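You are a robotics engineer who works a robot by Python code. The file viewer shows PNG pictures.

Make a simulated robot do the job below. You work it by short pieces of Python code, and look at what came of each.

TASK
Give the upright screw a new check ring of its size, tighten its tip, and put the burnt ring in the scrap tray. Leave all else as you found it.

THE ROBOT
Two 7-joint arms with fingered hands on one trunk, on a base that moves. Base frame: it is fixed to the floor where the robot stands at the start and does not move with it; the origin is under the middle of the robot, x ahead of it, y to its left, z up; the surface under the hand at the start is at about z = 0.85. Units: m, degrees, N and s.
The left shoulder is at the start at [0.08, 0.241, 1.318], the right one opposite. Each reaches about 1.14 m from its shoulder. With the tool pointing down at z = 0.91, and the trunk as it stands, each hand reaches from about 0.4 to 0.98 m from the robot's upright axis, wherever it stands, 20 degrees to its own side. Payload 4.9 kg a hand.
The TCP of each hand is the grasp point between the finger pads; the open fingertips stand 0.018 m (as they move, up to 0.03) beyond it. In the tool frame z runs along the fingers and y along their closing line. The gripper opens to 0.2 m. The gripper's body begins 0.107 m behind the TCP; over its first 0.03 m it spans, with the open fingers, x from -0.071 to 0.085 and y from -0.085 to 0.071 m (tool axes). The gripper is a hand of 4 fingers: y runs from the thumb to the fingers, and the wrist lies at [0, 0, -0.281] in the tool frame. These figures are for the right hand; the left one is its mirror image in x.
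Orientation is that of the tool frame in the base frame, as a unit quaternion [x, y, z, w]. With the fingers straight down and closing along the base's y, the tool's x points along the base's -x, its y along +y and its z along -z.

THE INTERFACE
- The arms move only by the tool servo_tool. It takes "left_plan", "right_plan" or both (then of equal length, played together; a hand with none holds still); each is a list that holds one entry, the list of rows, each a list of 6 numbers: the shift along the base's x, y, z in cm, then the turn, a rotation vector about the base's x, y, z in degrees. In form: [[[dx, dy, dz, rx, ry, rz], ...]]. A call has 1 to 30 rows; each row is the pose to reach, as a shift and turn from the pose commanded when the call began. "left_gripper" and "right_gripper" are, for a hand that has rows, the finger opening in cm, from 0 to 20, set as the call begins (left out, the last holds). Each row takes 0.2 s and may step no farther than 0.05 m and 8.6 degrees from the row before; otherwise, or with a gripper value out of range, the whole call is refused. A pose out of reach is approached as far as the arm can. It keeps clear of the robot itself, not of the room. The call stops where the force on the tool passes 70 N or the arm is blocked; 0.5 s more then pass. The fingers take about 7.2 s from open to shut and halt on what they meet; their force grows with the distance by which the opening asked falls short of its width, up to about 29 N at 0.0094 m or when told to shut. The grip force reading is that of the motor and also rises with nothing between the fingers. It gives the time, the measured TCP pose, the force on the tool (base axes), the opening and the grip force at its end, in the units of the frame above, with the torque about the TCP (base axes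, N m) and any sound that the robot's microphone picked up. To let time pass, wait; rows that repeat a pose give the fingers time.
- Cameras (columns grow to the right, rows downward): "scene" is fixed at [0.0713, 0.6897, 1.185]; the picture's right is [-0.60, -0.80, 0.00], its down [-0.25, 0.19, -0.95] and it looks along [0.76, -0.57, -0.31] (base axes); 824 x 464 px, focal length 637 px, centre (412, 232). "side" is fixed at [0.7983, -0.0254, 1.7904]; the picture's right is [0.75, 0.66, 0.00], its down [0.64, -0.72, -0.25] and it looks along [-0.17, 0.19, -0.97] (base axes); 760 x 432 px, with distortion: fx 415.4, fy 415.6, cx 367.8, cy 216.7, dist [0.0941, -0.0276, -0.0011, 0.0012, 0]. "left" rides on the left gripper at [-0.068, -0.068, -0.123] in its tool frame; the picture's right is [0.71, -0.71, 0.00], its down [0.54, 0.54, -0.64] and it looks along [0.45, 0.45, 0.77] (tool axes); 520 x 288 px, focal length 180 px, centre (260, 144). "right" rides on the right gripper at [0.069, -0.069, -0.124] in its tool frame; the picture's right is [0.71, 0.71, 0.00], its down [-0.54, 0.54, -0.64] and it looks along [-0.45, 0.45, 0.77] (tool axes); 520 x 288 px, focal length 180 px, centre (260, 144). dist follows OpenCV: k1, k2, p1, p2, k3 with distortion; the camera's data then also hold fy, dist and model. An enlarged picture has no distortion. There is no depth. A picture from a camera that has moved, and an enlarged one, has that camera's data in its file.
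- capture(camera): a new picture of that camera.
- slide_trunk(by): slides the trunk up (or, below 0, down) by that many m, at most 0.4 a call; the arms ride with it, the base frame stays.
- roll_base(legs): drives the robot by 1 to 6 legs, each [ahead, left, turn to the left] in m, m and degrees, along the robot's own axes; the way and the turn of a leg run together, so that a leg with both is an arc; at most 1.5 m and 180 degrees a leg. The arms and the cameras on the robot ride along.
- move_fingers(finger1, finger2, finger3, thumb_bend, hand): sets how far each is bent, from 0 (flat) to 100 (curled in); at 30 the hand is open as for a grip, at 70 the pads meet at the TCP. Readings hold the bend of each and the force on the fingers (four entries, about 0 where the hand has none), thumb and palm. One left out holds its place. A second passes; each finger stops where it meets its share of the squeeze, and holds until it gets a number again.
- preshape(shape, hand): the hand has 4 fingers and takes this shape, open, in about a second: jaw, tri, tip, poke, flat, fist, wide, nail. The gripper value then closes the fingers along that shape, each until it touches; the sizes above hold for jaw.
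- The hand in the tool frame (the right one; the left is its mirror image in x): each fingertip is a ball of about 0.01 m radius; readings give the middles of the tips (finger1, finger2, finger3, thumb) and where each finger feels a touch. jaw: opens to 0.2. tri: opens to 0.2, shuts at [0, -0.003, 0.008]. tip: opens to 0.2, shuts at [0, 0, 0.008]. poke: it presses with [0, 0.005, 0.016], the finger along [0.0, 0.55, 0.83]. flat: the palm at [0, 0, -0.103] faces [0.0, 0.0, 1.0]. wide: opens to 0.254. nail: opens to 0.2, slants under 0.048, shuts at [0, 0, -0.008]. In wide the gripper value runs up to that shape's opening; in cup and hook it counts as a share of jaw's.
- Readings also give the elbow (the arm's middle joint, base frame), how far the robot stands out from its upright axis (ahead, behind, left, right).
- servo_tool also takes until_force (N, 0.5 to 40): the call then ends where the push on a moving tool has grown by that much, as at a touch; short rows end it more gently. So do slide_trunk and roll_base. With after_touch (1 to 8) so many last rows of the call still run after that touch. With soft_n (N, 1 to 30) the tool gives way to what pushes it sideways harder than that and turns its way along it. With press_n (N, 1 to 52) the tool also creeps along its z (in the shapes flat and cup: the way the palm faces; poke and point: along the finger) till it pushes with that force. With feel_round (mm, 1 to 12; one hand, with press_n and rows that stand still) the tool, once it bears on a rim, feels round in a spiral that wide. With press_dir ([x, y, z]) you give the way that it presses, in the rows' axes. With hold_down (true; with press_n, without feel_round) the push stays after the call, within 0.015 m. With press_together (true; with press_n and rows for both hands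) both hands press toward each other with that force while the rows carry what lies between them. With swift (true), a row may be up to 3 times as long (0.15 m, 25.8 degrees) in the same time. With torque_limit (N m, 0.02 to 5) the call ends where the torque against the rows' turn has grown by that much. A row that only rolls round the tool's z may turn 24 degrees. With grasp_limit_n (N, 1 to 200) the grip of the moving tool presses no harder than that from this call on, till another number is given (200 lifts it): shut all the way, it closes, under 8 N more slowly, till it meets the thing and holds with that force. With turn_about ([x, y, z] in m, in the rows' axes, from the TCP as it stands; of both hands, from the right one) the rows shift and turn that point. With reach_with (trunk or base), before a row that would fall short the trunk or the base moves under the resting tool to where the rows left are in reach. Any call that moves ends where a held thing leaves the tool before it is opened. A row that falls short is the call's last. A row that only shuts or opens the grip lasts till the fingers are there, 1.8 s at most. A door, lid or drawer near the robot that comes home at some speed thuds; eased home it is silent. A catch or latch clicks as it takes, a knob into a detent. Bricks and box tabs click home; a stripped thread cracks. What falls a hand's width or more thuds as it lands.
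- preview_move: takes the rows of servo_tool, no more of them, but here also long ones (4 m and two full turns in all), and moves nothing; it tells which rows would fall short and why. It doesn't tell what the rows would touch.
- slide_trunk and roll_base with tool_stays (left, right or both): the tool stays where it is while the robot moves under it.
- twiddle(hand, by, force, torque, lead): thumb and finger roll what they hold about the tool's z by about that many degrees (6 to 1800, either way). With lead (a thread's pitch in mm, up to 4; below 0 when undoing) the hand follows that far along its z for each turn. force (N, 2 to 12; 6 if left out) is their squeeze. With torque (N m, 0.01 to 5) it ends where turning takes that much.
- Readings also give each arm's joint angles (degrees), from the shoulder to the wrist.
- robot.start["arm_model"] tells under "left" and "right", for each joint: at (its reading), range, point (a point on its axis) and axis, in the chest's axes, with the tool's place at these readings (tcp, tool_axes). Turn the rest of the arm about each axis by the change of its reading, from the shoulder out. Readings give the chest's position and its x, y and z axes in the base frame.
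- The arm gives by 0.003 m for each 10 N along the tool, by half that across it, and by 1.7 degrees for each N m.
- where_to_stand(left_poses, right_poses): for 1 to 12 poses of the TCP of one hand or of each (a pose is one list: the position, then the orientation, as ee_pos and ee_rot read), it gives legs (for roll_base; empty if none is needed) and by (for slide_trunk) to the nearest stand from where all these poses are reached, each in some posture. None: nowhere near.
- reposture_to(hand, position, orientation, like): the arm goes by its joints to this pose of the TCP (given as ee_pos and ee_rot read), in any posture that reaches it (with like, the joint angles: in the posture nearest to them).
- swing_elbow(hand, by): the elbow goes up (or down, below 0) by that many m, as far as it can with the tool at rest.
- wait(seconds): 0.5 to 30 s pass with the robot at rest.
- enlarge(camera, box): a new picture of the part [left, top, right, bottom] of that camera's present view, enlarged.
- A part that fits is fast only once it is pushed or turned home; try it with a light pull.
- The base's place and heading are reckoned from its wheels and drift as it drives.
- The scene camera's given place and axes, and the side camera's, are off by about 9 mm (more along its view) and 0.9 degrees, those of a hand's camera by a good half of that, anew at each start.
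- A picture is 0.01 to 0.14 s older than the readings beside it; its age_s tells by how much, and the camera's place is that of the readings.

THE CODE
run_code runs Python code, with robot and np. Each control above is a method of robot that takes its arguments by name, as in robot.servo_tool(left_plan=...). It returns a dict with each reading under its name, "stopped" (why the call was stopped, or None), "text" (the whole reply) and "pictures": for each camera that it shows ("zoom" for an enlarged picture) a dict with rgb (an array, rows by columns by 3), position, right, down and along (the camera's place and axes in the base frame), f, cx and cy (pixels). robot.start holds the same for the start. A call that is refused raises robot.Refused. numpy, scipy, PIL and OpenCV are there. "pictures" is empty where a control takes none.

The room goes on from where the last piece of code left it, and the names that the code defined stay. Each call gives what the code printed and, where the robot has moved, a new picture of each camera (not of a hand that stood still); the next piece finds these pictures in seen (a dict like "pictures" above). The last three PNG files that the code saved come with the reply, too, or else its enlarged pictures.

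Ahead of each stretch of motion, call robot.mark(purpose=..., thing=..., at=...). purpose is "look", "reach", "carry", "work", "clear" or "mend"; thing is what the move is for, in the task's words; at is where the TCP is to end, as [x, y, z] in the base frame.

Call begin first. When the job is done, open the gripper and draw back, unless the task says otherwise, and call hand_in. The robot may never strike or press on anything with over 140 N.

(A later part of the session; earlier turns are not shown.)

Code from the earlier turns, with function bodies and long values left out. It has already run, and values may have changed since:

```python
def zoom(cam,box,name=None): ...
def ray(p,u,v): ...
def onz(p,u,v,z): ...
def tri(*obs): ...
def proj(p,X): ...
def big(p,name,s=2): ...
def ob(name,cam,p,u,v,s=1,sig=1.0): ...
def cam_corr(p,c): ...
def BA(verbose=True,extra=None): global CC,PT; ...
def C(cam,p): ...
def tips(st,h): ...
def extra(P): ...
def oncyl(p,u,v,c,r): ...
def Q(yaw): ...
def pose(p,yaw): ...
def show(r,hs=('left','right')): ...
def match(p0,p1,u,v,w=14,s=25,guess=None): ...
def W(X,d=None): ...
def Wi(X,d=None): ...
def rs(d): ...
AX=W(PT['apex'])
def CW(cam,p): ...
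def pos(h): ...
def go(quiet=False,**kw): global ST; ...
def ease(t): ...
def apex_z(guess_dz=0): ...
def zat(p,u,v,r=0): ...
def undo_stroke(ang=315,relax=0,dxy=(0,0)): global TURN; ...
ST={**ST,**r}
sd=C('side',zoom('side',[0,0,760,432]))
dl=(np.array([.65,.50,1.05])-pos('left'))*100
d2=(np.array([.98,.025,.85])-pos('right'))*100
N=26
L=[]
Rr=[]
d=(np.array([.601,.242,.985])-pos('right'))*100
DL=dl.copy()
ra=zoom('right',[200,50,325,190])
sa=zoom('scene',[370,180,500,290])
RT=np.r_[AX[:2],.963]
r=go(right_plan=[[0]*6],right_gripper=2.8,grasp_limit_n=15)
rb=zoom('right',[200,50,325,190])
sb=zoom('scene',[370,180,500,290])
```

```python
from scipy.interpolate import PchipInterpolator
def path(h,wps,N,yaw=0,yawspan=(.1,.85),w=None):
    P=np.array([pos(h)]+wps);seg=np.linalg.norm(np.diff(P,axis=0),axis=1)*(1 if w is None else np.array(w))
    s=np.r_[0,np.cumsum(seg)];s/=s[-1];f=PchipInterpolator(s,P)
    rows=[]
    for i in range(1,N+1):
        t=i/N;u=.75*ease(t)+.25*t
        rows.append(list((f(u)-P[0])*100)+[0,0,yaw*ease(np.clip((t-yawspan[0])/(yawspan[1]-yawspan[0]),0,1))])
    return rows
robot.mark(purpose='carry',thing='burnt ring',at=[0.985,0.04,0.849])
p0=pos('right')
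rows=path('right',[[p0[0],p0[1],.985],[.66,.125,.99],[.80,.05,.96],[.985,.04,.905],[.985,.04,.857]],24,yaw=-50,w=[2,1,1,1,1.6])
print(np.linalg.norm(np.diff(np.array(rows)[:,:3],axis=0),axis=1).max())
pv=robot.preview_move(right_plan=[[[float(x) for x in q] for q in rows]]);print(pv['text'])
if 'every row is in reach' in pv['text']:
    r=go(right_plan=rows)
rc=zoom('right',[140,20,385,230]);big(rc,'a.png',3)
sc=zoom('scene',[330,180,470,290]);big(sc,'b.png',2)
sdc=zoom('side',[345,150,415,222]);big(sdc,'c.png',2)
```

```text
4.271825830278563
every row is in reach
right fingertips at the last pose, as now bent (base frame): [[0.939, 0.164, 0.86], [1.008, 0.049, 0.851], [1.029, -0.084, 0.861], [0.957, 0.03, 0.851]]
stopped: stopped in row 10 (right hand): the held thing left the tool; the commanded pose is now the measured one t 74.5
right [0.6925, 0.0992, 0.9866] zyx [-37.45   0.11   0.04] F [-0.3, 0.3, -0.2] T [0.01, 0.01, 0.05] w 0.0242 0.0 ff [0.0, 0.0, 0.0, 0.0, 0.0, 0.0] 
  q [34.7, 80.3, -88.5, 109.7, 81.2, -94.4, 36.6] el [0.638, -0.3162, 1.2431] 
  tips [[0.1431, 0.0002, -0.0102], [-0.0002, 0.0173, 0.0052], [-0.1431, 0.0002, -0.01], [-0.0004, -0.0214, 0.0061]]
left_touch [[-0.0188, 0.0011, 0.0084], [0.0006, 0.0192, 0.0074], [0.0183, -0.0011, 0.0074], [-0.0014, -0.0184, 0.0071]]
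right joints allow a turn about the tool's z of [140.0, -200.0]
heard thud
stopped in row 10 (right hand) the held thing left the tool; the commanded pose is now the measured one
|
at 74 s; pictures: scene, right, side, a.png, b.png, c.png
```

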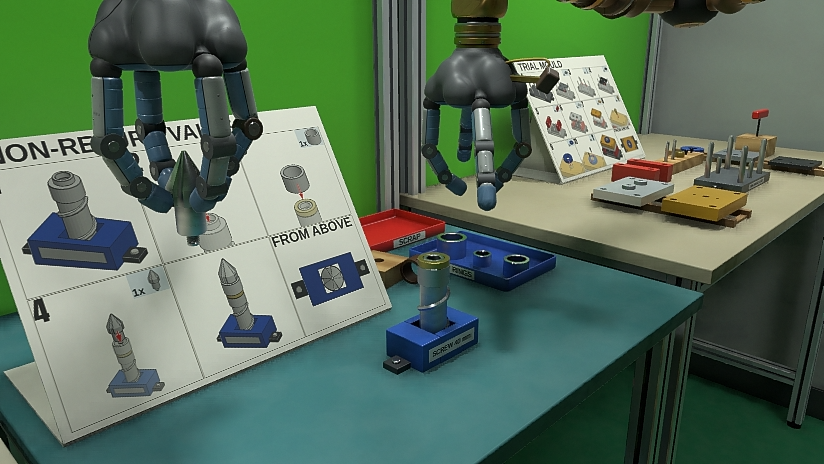

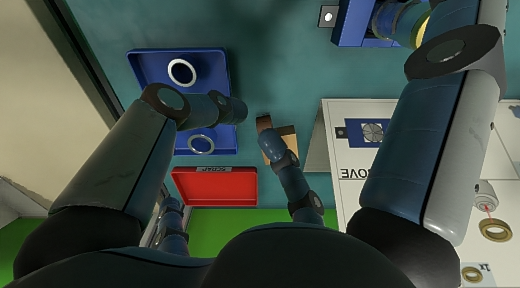

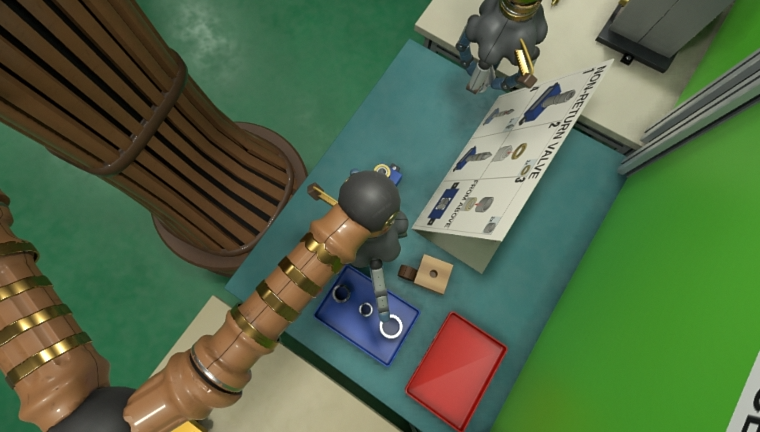

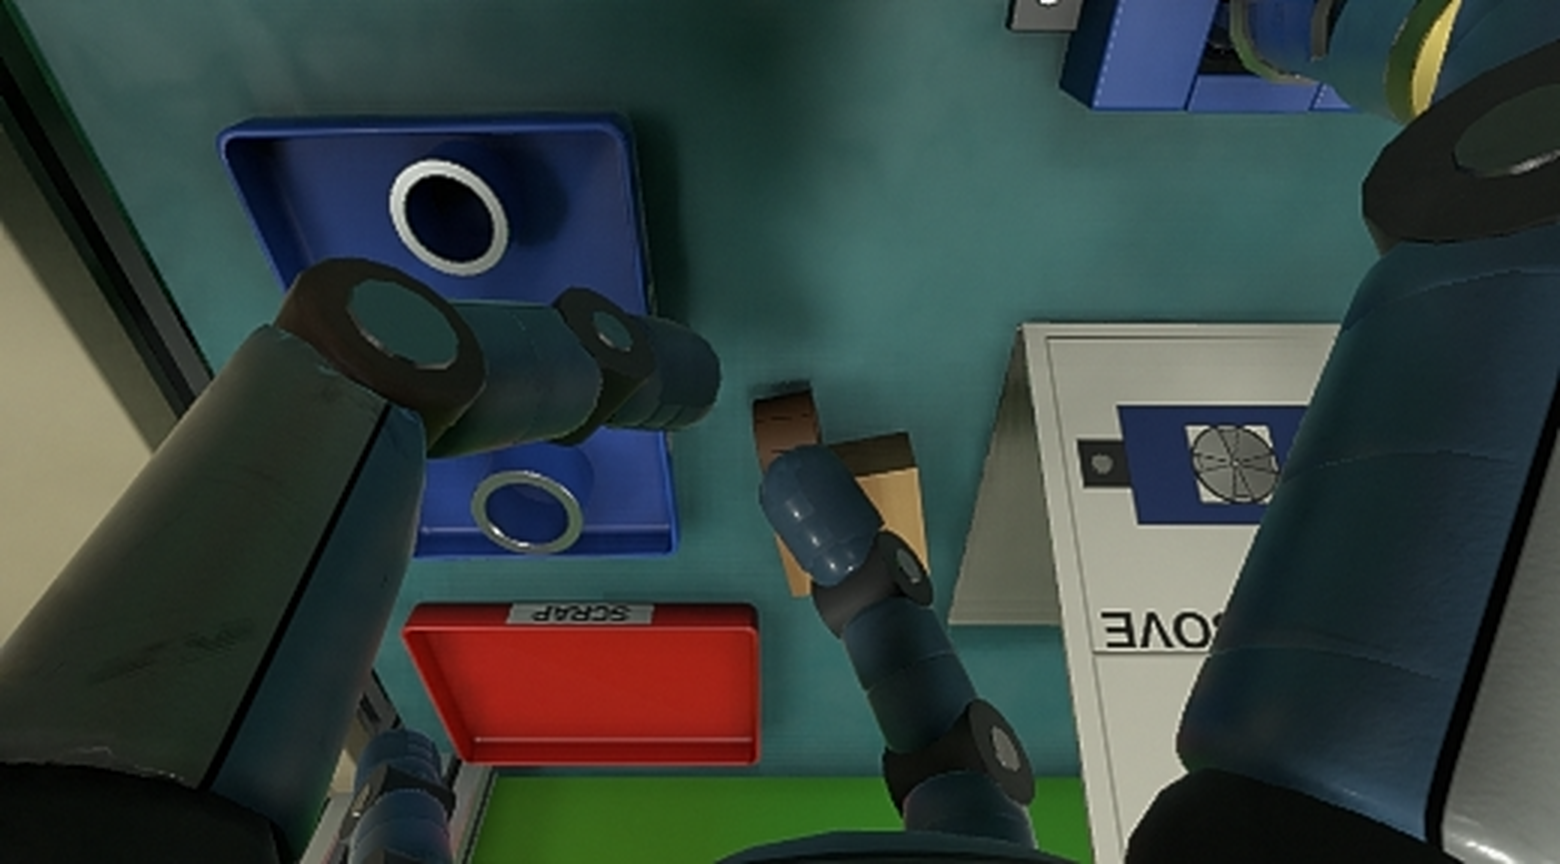

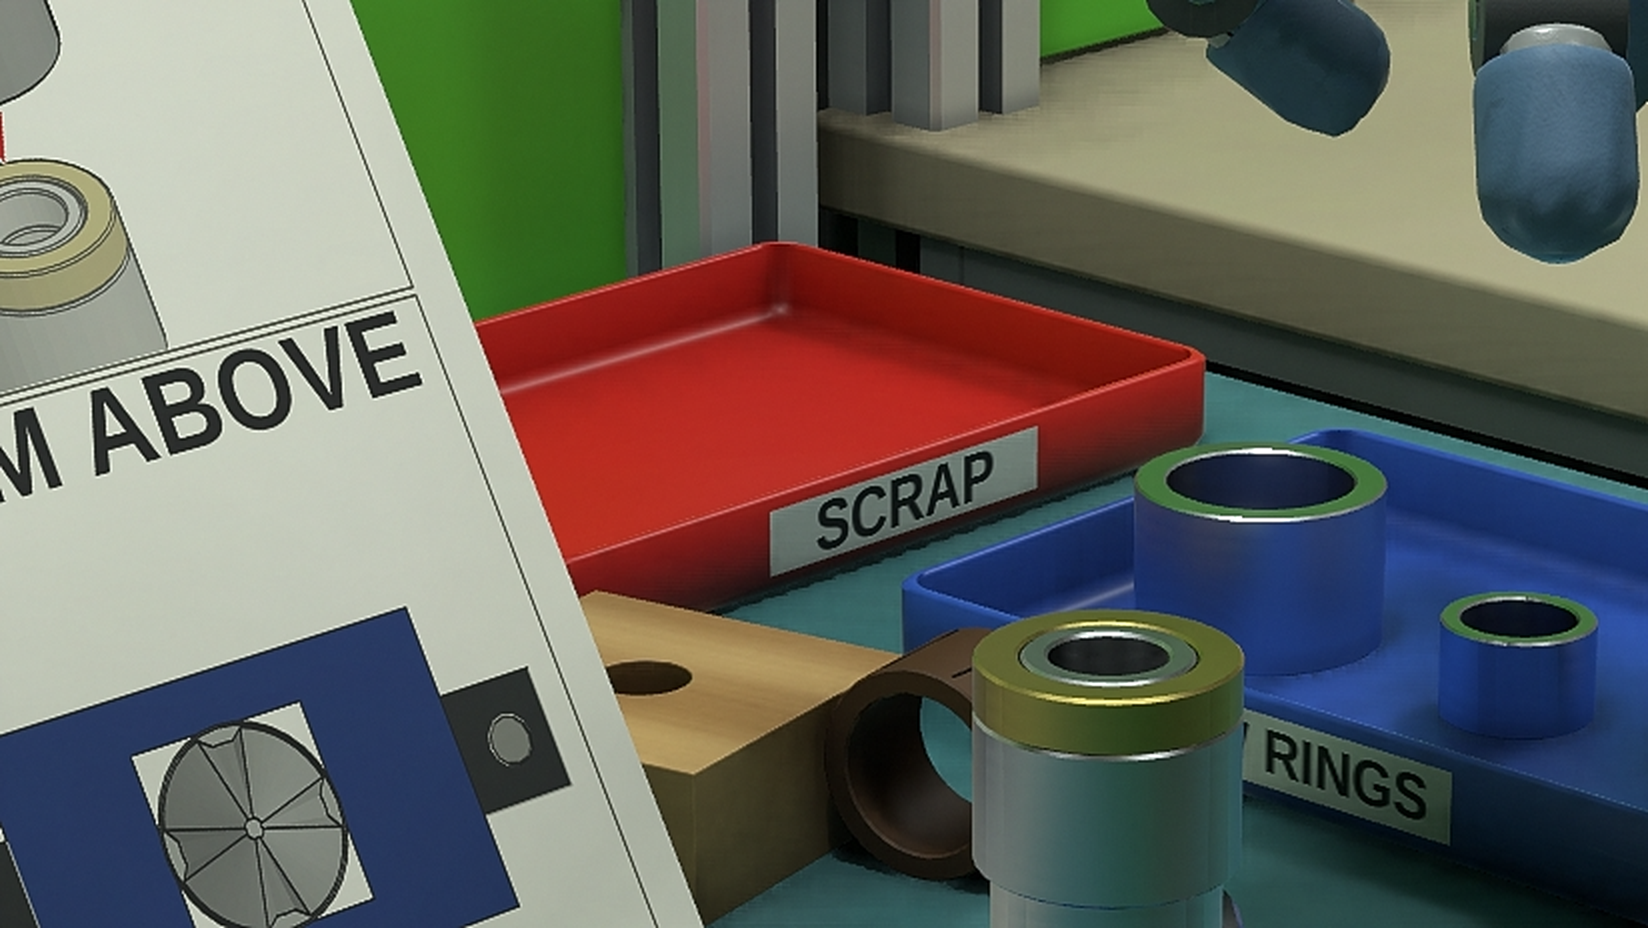

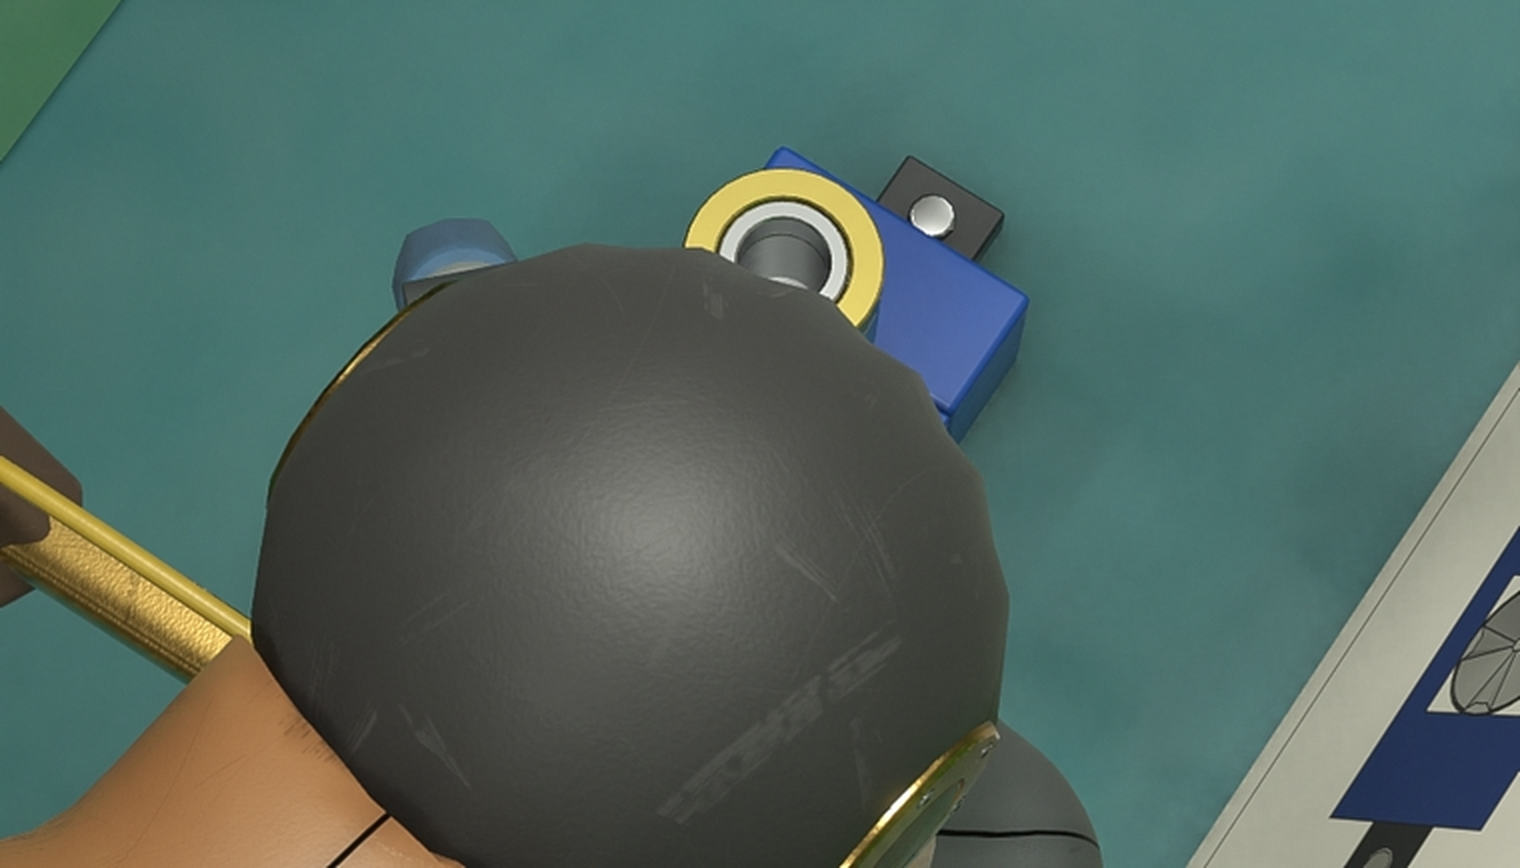

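```python
m1=zoom('side',[380,245,470,305]);big(m1,'a.png',2)
m2=zoom('side',[310,245,450,365]);big(m2,'b.png',2)
m3=zoom('scene',[400,220,570,300]);big(m3,'c.png',2)
```

```text
at 74 s; pictures: a.png, b.png, c.png
```

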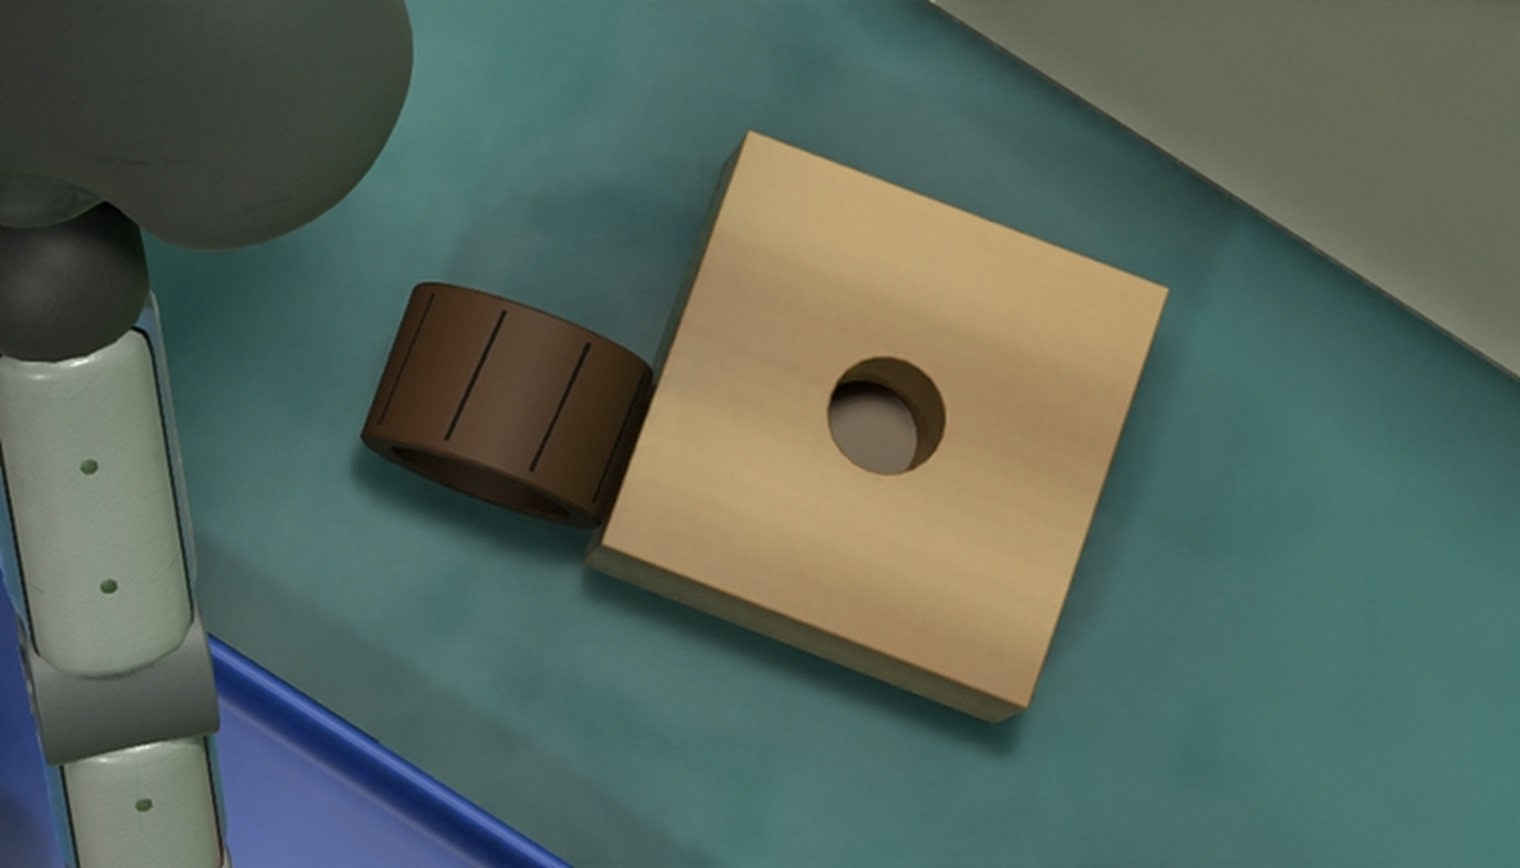

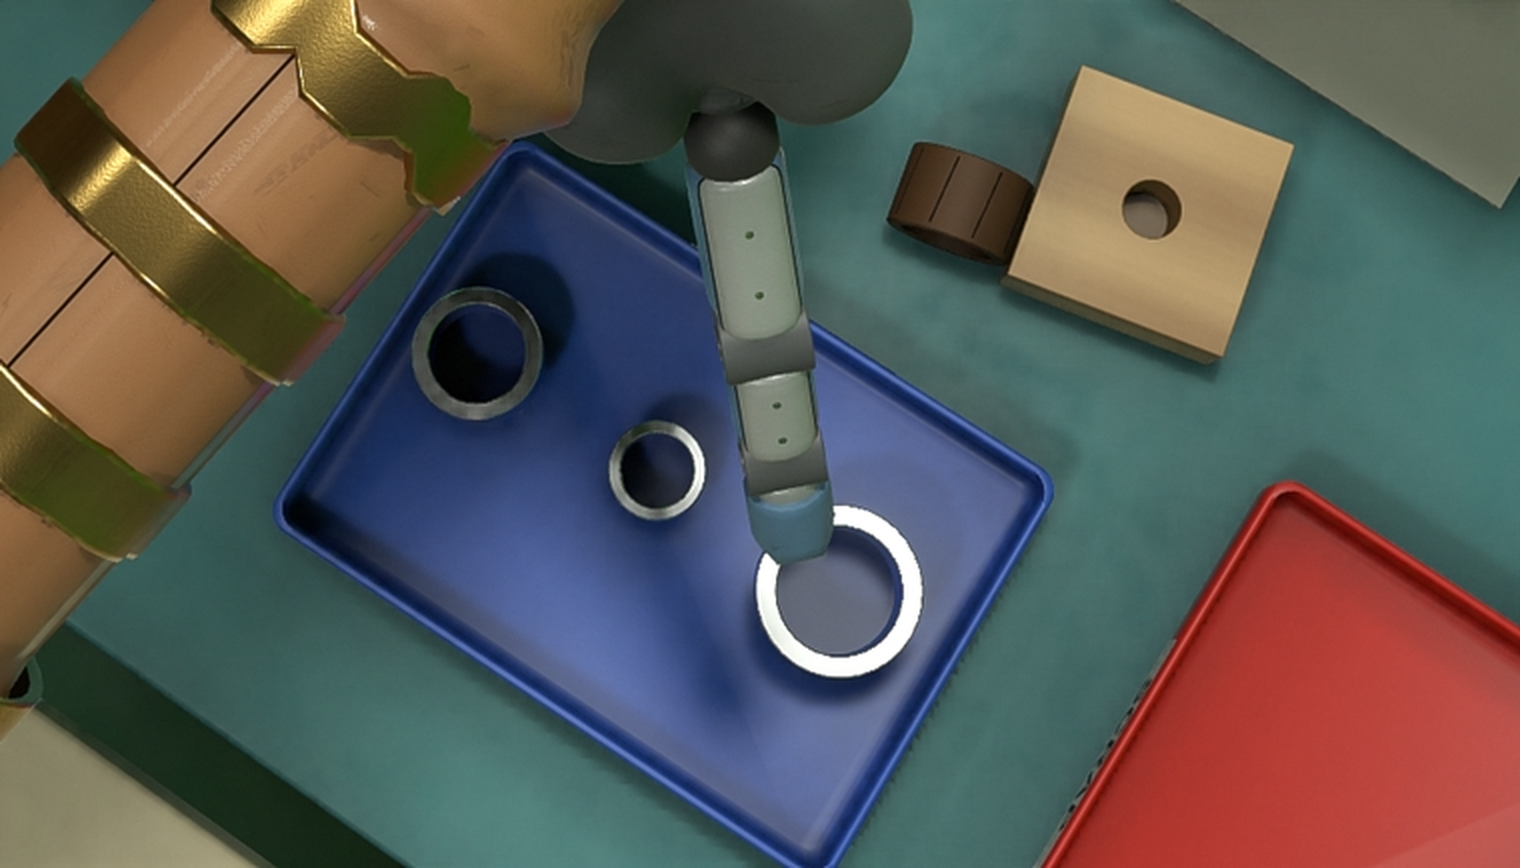

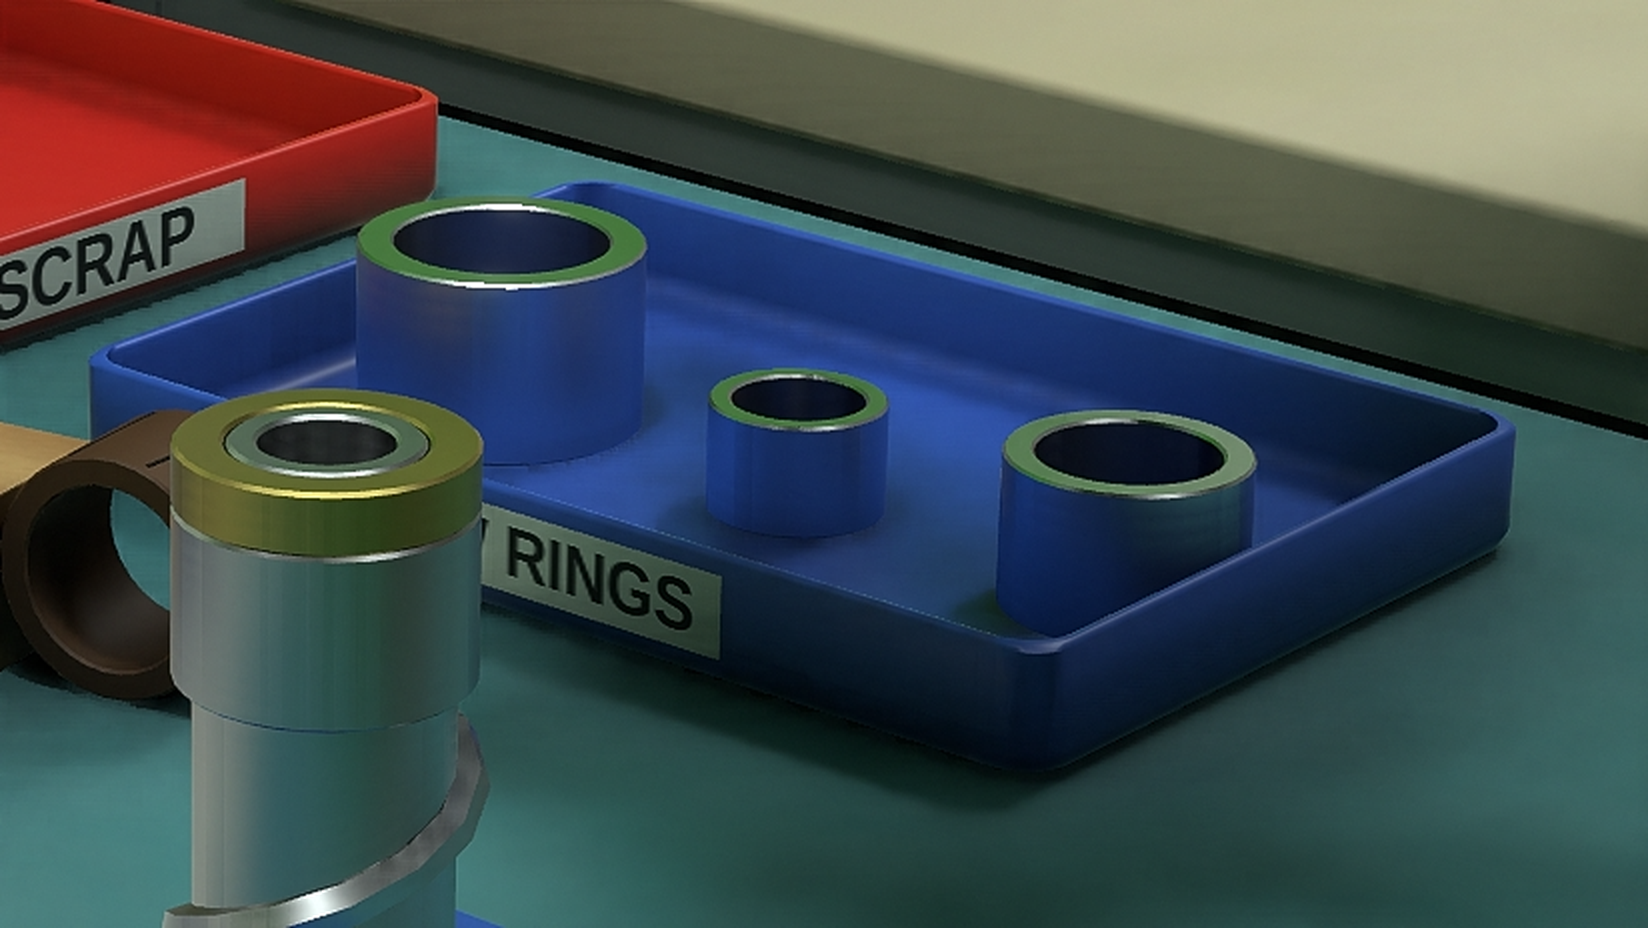

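```python
c1=CW('side',m1);c2=CW('side',m2)
ends=[onz(c1,u/2,v/2,.84) for u,v in [(415,288),(654,372),(600,524),(362,437)]]
BR=np.mean(ends,0);axv=(ends[0]+ends[1]-ends[2]-ends[3])/2;print('burnt',BR,np.linalg.norm(axv),np.degrees(np.arctan2(axv[1],axv[0])))
bl=[onz(c1,u/2,v/2,.8496) for u,v in [(749,131),(1169,289),(1027,708),(601,544)]];print('block',bl,np.mean(bl,0)-W(PT['hole']),np.degrees(np.arctan2(*(bl[1]-bl[0])[1::-1])),np.degrees(np.arctan2(*(W(PT['b++'])-W(PT['b-+']))[1::-1])))
tc=[onz(c2,u/2,v/2,.8405) for u,v in [(519,136),(1060,483),(821,882),(270,513)]];print('tray',tc)
RM=onz(c2,478/2,353/2,.849);RS=onz(c2,657/2,470/2,.8428);RL=onz(c2,839/2,591/2,.855);print(RM,RS,RL)
def dl_(p,a,b): u=(b-a)[:2]/np.linalg.norm((b-a)[:2]);e=(p-a)[:2];return u[0]*e[1]-u[1]*e[0]
print('RM to outer wall',dl_(RM,tc[0],tc[3]),'burnt to tray',dl_(BR,tc[0],tc[1]))
print('seat',onz(CW('side',sdc),784/2,265/2,.9375),onz(CW('scene',m3),327/2,442/2,.9375))
print(proj(CW('right',rc),RM)*3,proj(CW('right',rc),BR)*3)
```

```text
burnt [0.7827 0.1241 0.84  ] 0.025348039942623392 110.21337750116764
block [array([0.784 , 0.1808, 0.8496]), array([0.8494, 0.2045, 0.8496]), array([0.8729, 0.1391, 0.8496]), array([0.8075, 0.1154, 0.8496])] [0.0229 0.008  0.    ] 19.937950464711317 7.528495027872602
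tray [array([0.6646, 0.0494, 0.8405]), array([0.8598, 0.0783, 0.8405]), array([ 0.8792, -0.057 ,  0.8405]), array([ 0.6843, -0.0862,  0.8405])]
[ 0.7008 -0.0092  0.849 ] [0.7647 0.0006 0.8428] [0.8291 0.0093 0.855 ]
RM to outer wall 0.027352994811286932 burnt to tray 0.05655523173953758
seat [0.6019 0.2418 0.9375] [0.5999 0.2436 0.9375]
[446.15   217.8883] [787.8064 437.2125]
at 74 s; pictures: none, as the robot has not moved
```

```python
robot.mark(purpose='mend',thing='burnt ring',at=[float(BR[0]),float(BR[1]),0.847])
B=BR+[-.0007,0,0]
rows=path('right',[[B[0]-.01,B[1]-.004,.935],[B[0],B[1],.882]],12,yaw=57.5,yawspan=(0,.95),w=[1,1.3])
r=go(right_plan=rows,right_gripper=4.2)
rd=zoom('right',[200,50,325,190]);big(rd,'a.png',3)
sd_=zoom('scene',[350,190,470,300]);big(sd_,'b.png',2)
print(proj(CW('right',rd),BR)*3,[ (proj(CW('right',rd),t)*3).round() for t in tips(ST,'right')])
```

```text
stopped: None t 77.4
right [0.7803, 0.1224, 0.8835] zyx [19.92  0.27  0.19] F [-0.3, 0.5, -0.6] T [0.0, -0.02, -0.02] w 0.0408 0.0 ff [0.0, 0.0, 0.2, 0.0, 0.0, 0.1] 
  q [28.9, 77.3, -95.5, 89.6, 77.4, -84.1, -33.4] el [0.6419, -0.2716, 1.2157] 
  tips [[0.1457, -0.0006, -0.0142], [-0.0002, 0.03, 0.0082], [-0.1461, -0.0002, -0.0134], [0.0002, -0.0316, 0.0084]]
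left_touch [[-0.0192, 0.0007, 0.0084], [0.0009, 0.0193, 0.0091], [0.0178, -0.0008, 0.0064], [-0.0009, -0.0193, 0.0073]]
right joints allow a turn about the tool's z of [220.0, -140.0]
| 
[717.823  376.0184] [array([2141., -536.]), array([858., 594.]), array([185., 992.]), array([551., 342.])]
at 77 s; pictures: scene, right, side, a.png, b.png
```

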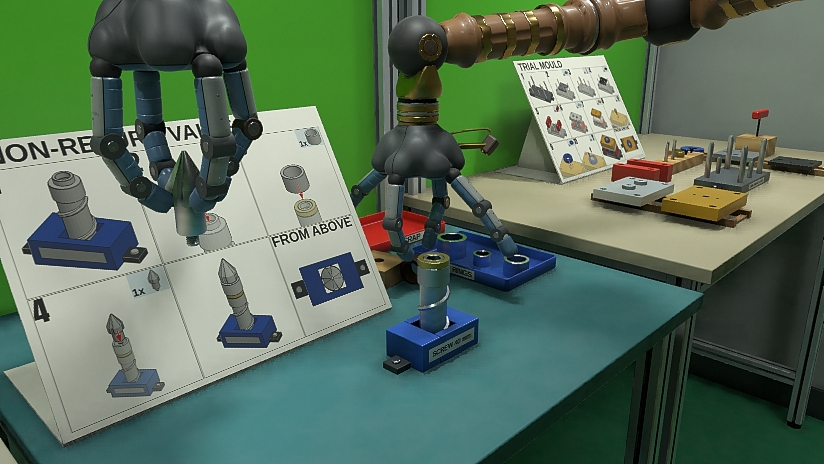

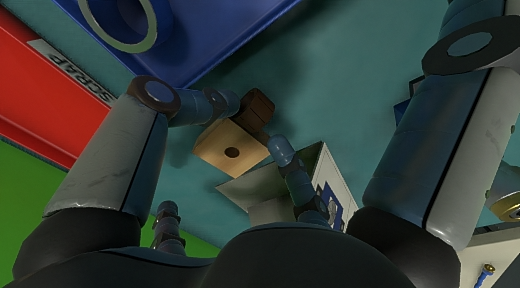

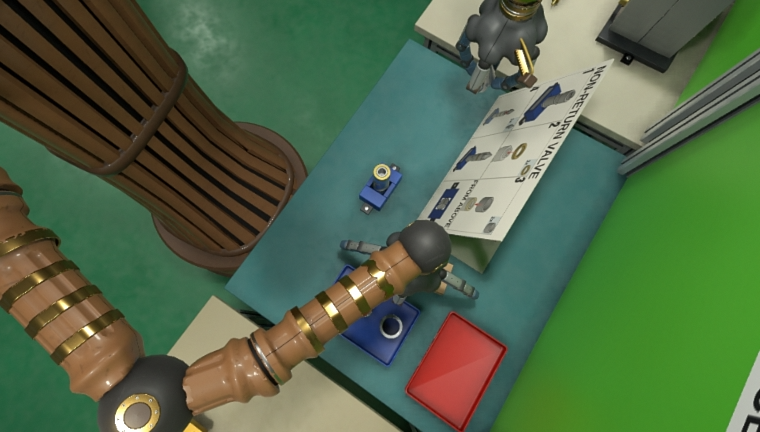

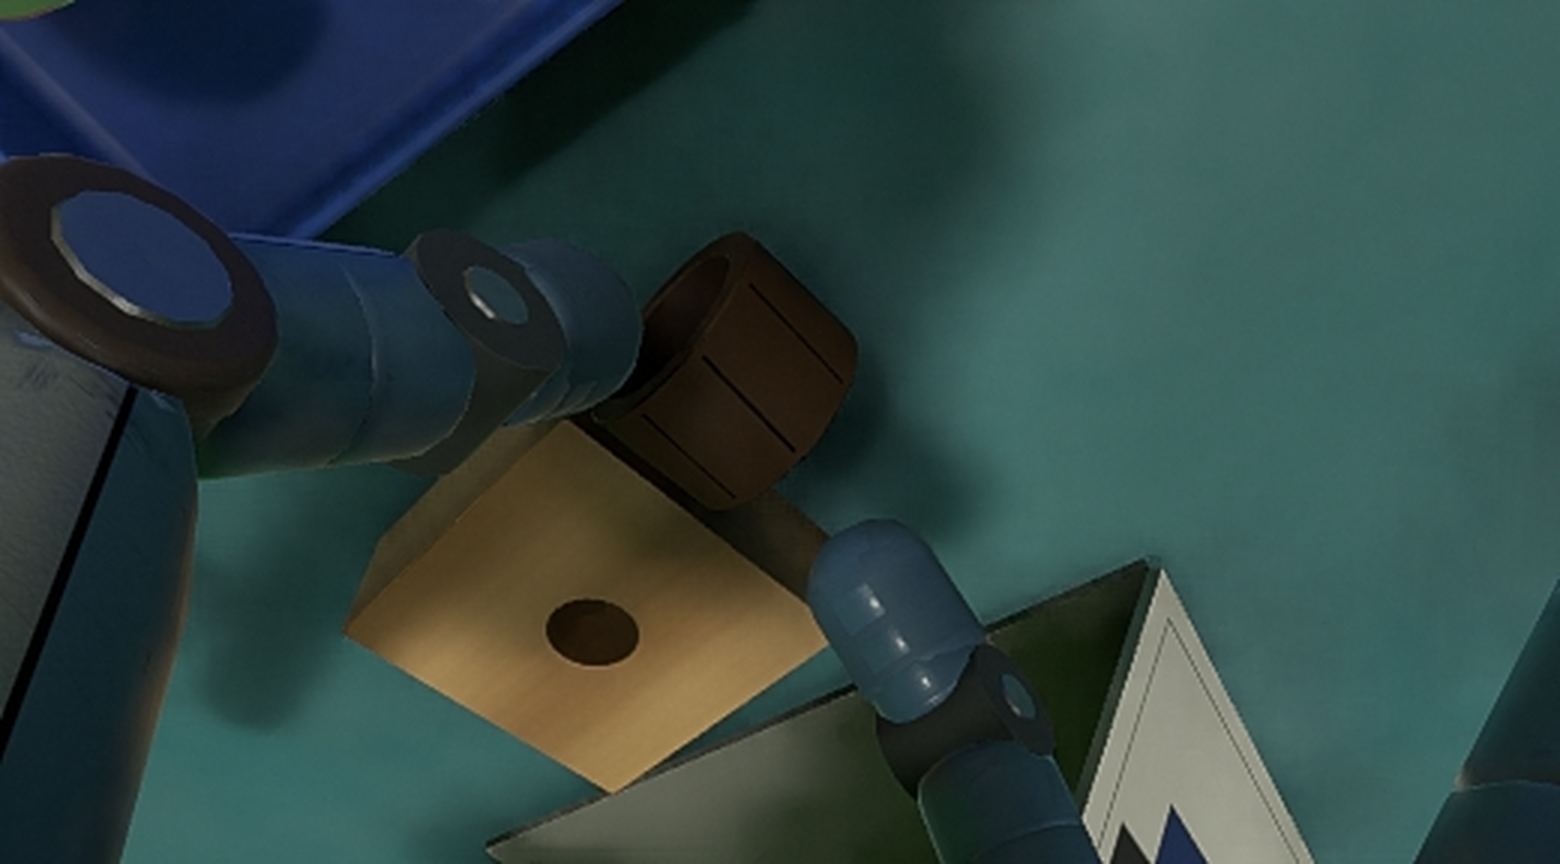

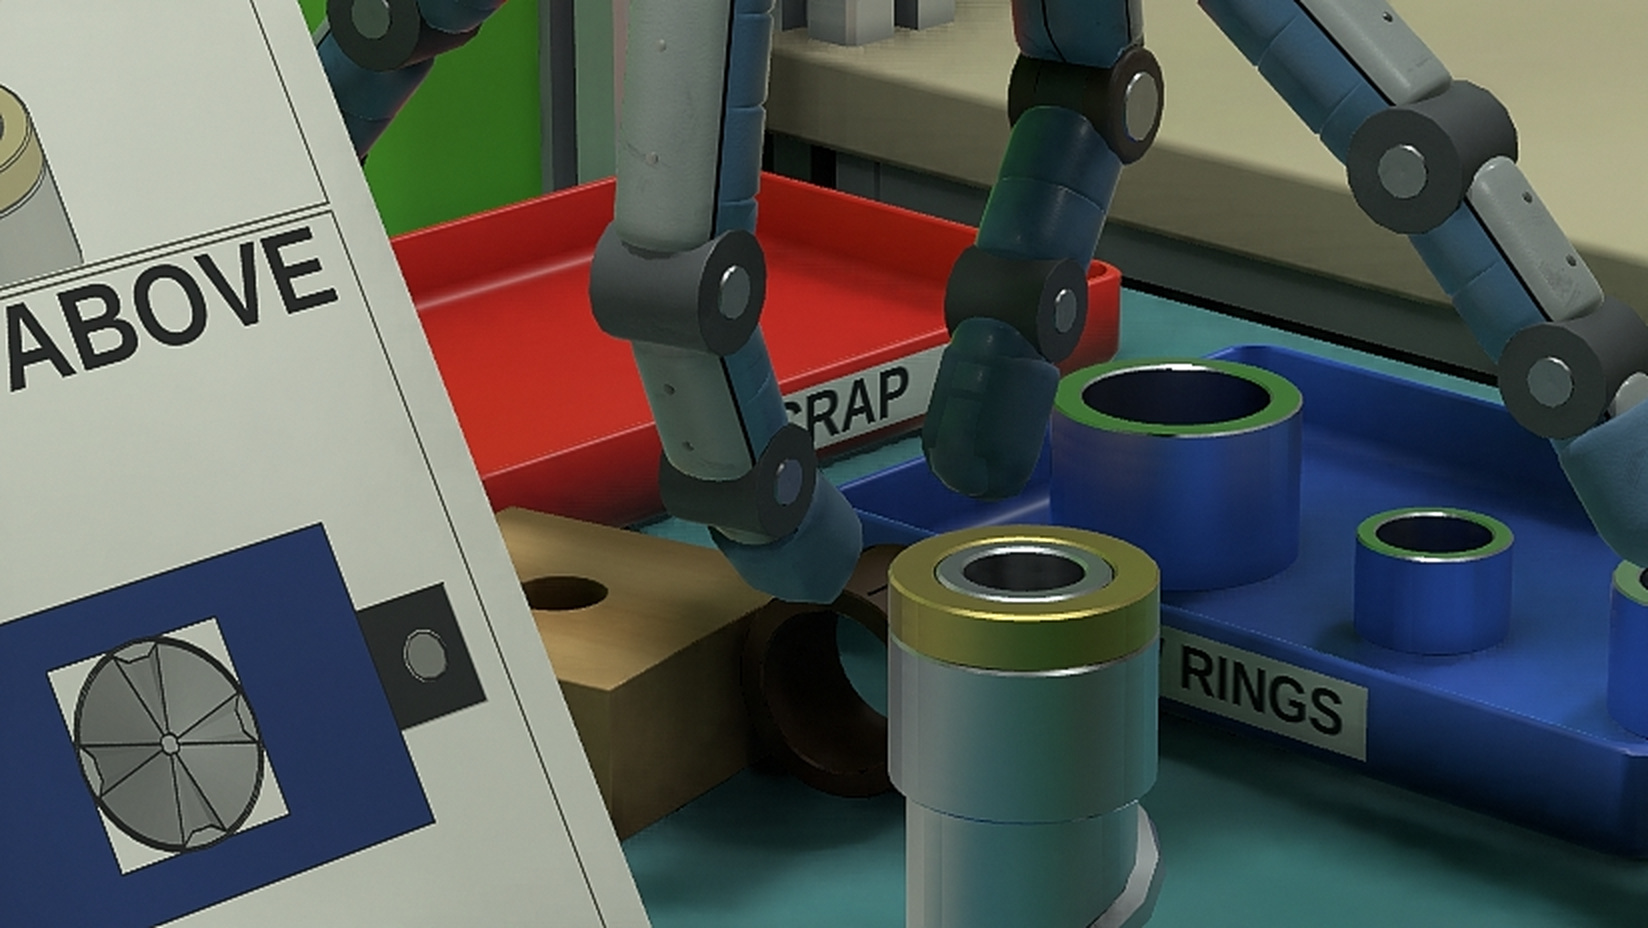

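```python
r=go(right_plan=[[.1*ease(t),.1*ease(t),-3.5*ease(t),0,0,0] for t in np.linspace(0,1,6)[1:]],right_gripper=3.7)
r=go(right_plan=[[0]*6],right_gripper=0,grasp_limit_n=8)
re_=zoom('right',[200,50,325,190]);big(re_,'a.png',3)
se=zoom('scene',[350,190,470,300]);big(se,'b.png',2)
```

```text
stopped: None t 78.9
right [0.7813, 0.1238, 0.8475] zyx [19.92  0.27  0.19] F [0.2, 0.1, 0.1] T [-0.01, 0.01, 0.01] w 0.0368 0.1 ff [0.0, 0.0, 0.0, 0.0, 0.0, 0.0] 
  q [28.3, 75.5, -97.7, 87.5, 75.8, -81.5, -34.2] el [0.6378, -0.2652, 1.2016] 
  tips [[0.1457, -0.0006, -0.0142], [0.0002, 0.0274, 0.0078], [-0.1453, -0.0002, -0.0125], [-0.0003, -0.029, 0.008]]
left_touch [[-0.019, 0.0006, 0.0076], [0.0014, 0.0182, 0.0077], [0.0179, -0.0017, 0.0066], [-0.001, -0.0192, 0.0072]]
right joints allow a turn about the tool's z of [230.0, -130.0]
| 
stopped: None t 81.0
right [0.7815, 0.1242, 0.8472] zyx [19.92  0.27  0.19] F [0.2, -0.7, -0.2] T [0.0, 0.02, 0.02] w 0.0036 7.6 ff [0.0, 1.3, 0.0, 0.0, 1.1, 0.0] 
  q [28.2, 75.4, -97.7, 87.4, 75.8, -81.5, -34.2] el [0.6359, -0.2653, 1.1997] 
  tips [[0.1424, -0.0007, -0.0114], [-0.0002, 0.0072, 0.0064], [-0.1405, -0.0004, -0.0088], [0.0, -0.0115, 0.0066]]
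left_mean force [-0.09, 0.03, -3.47]
left_touch [[-0.0189, 0.0004, 0.0079], [0.0006, 0.0182, 0.0077], [0.0175, -0.0014, 0.0066], [-0.0014, -0.0194, 0.0067]]
right_mean force [-0.11, -0.09, 0.0]
right_touch [None, [-0.0009, 0.0085, -0.0039], None, [-0.0002, -0.0062, -0.0009]]
right joints allow a turn about the tool's z of [230.0, -130.0]
|
at 81 s; pictures: scene, right, side, a.png, b.png
```

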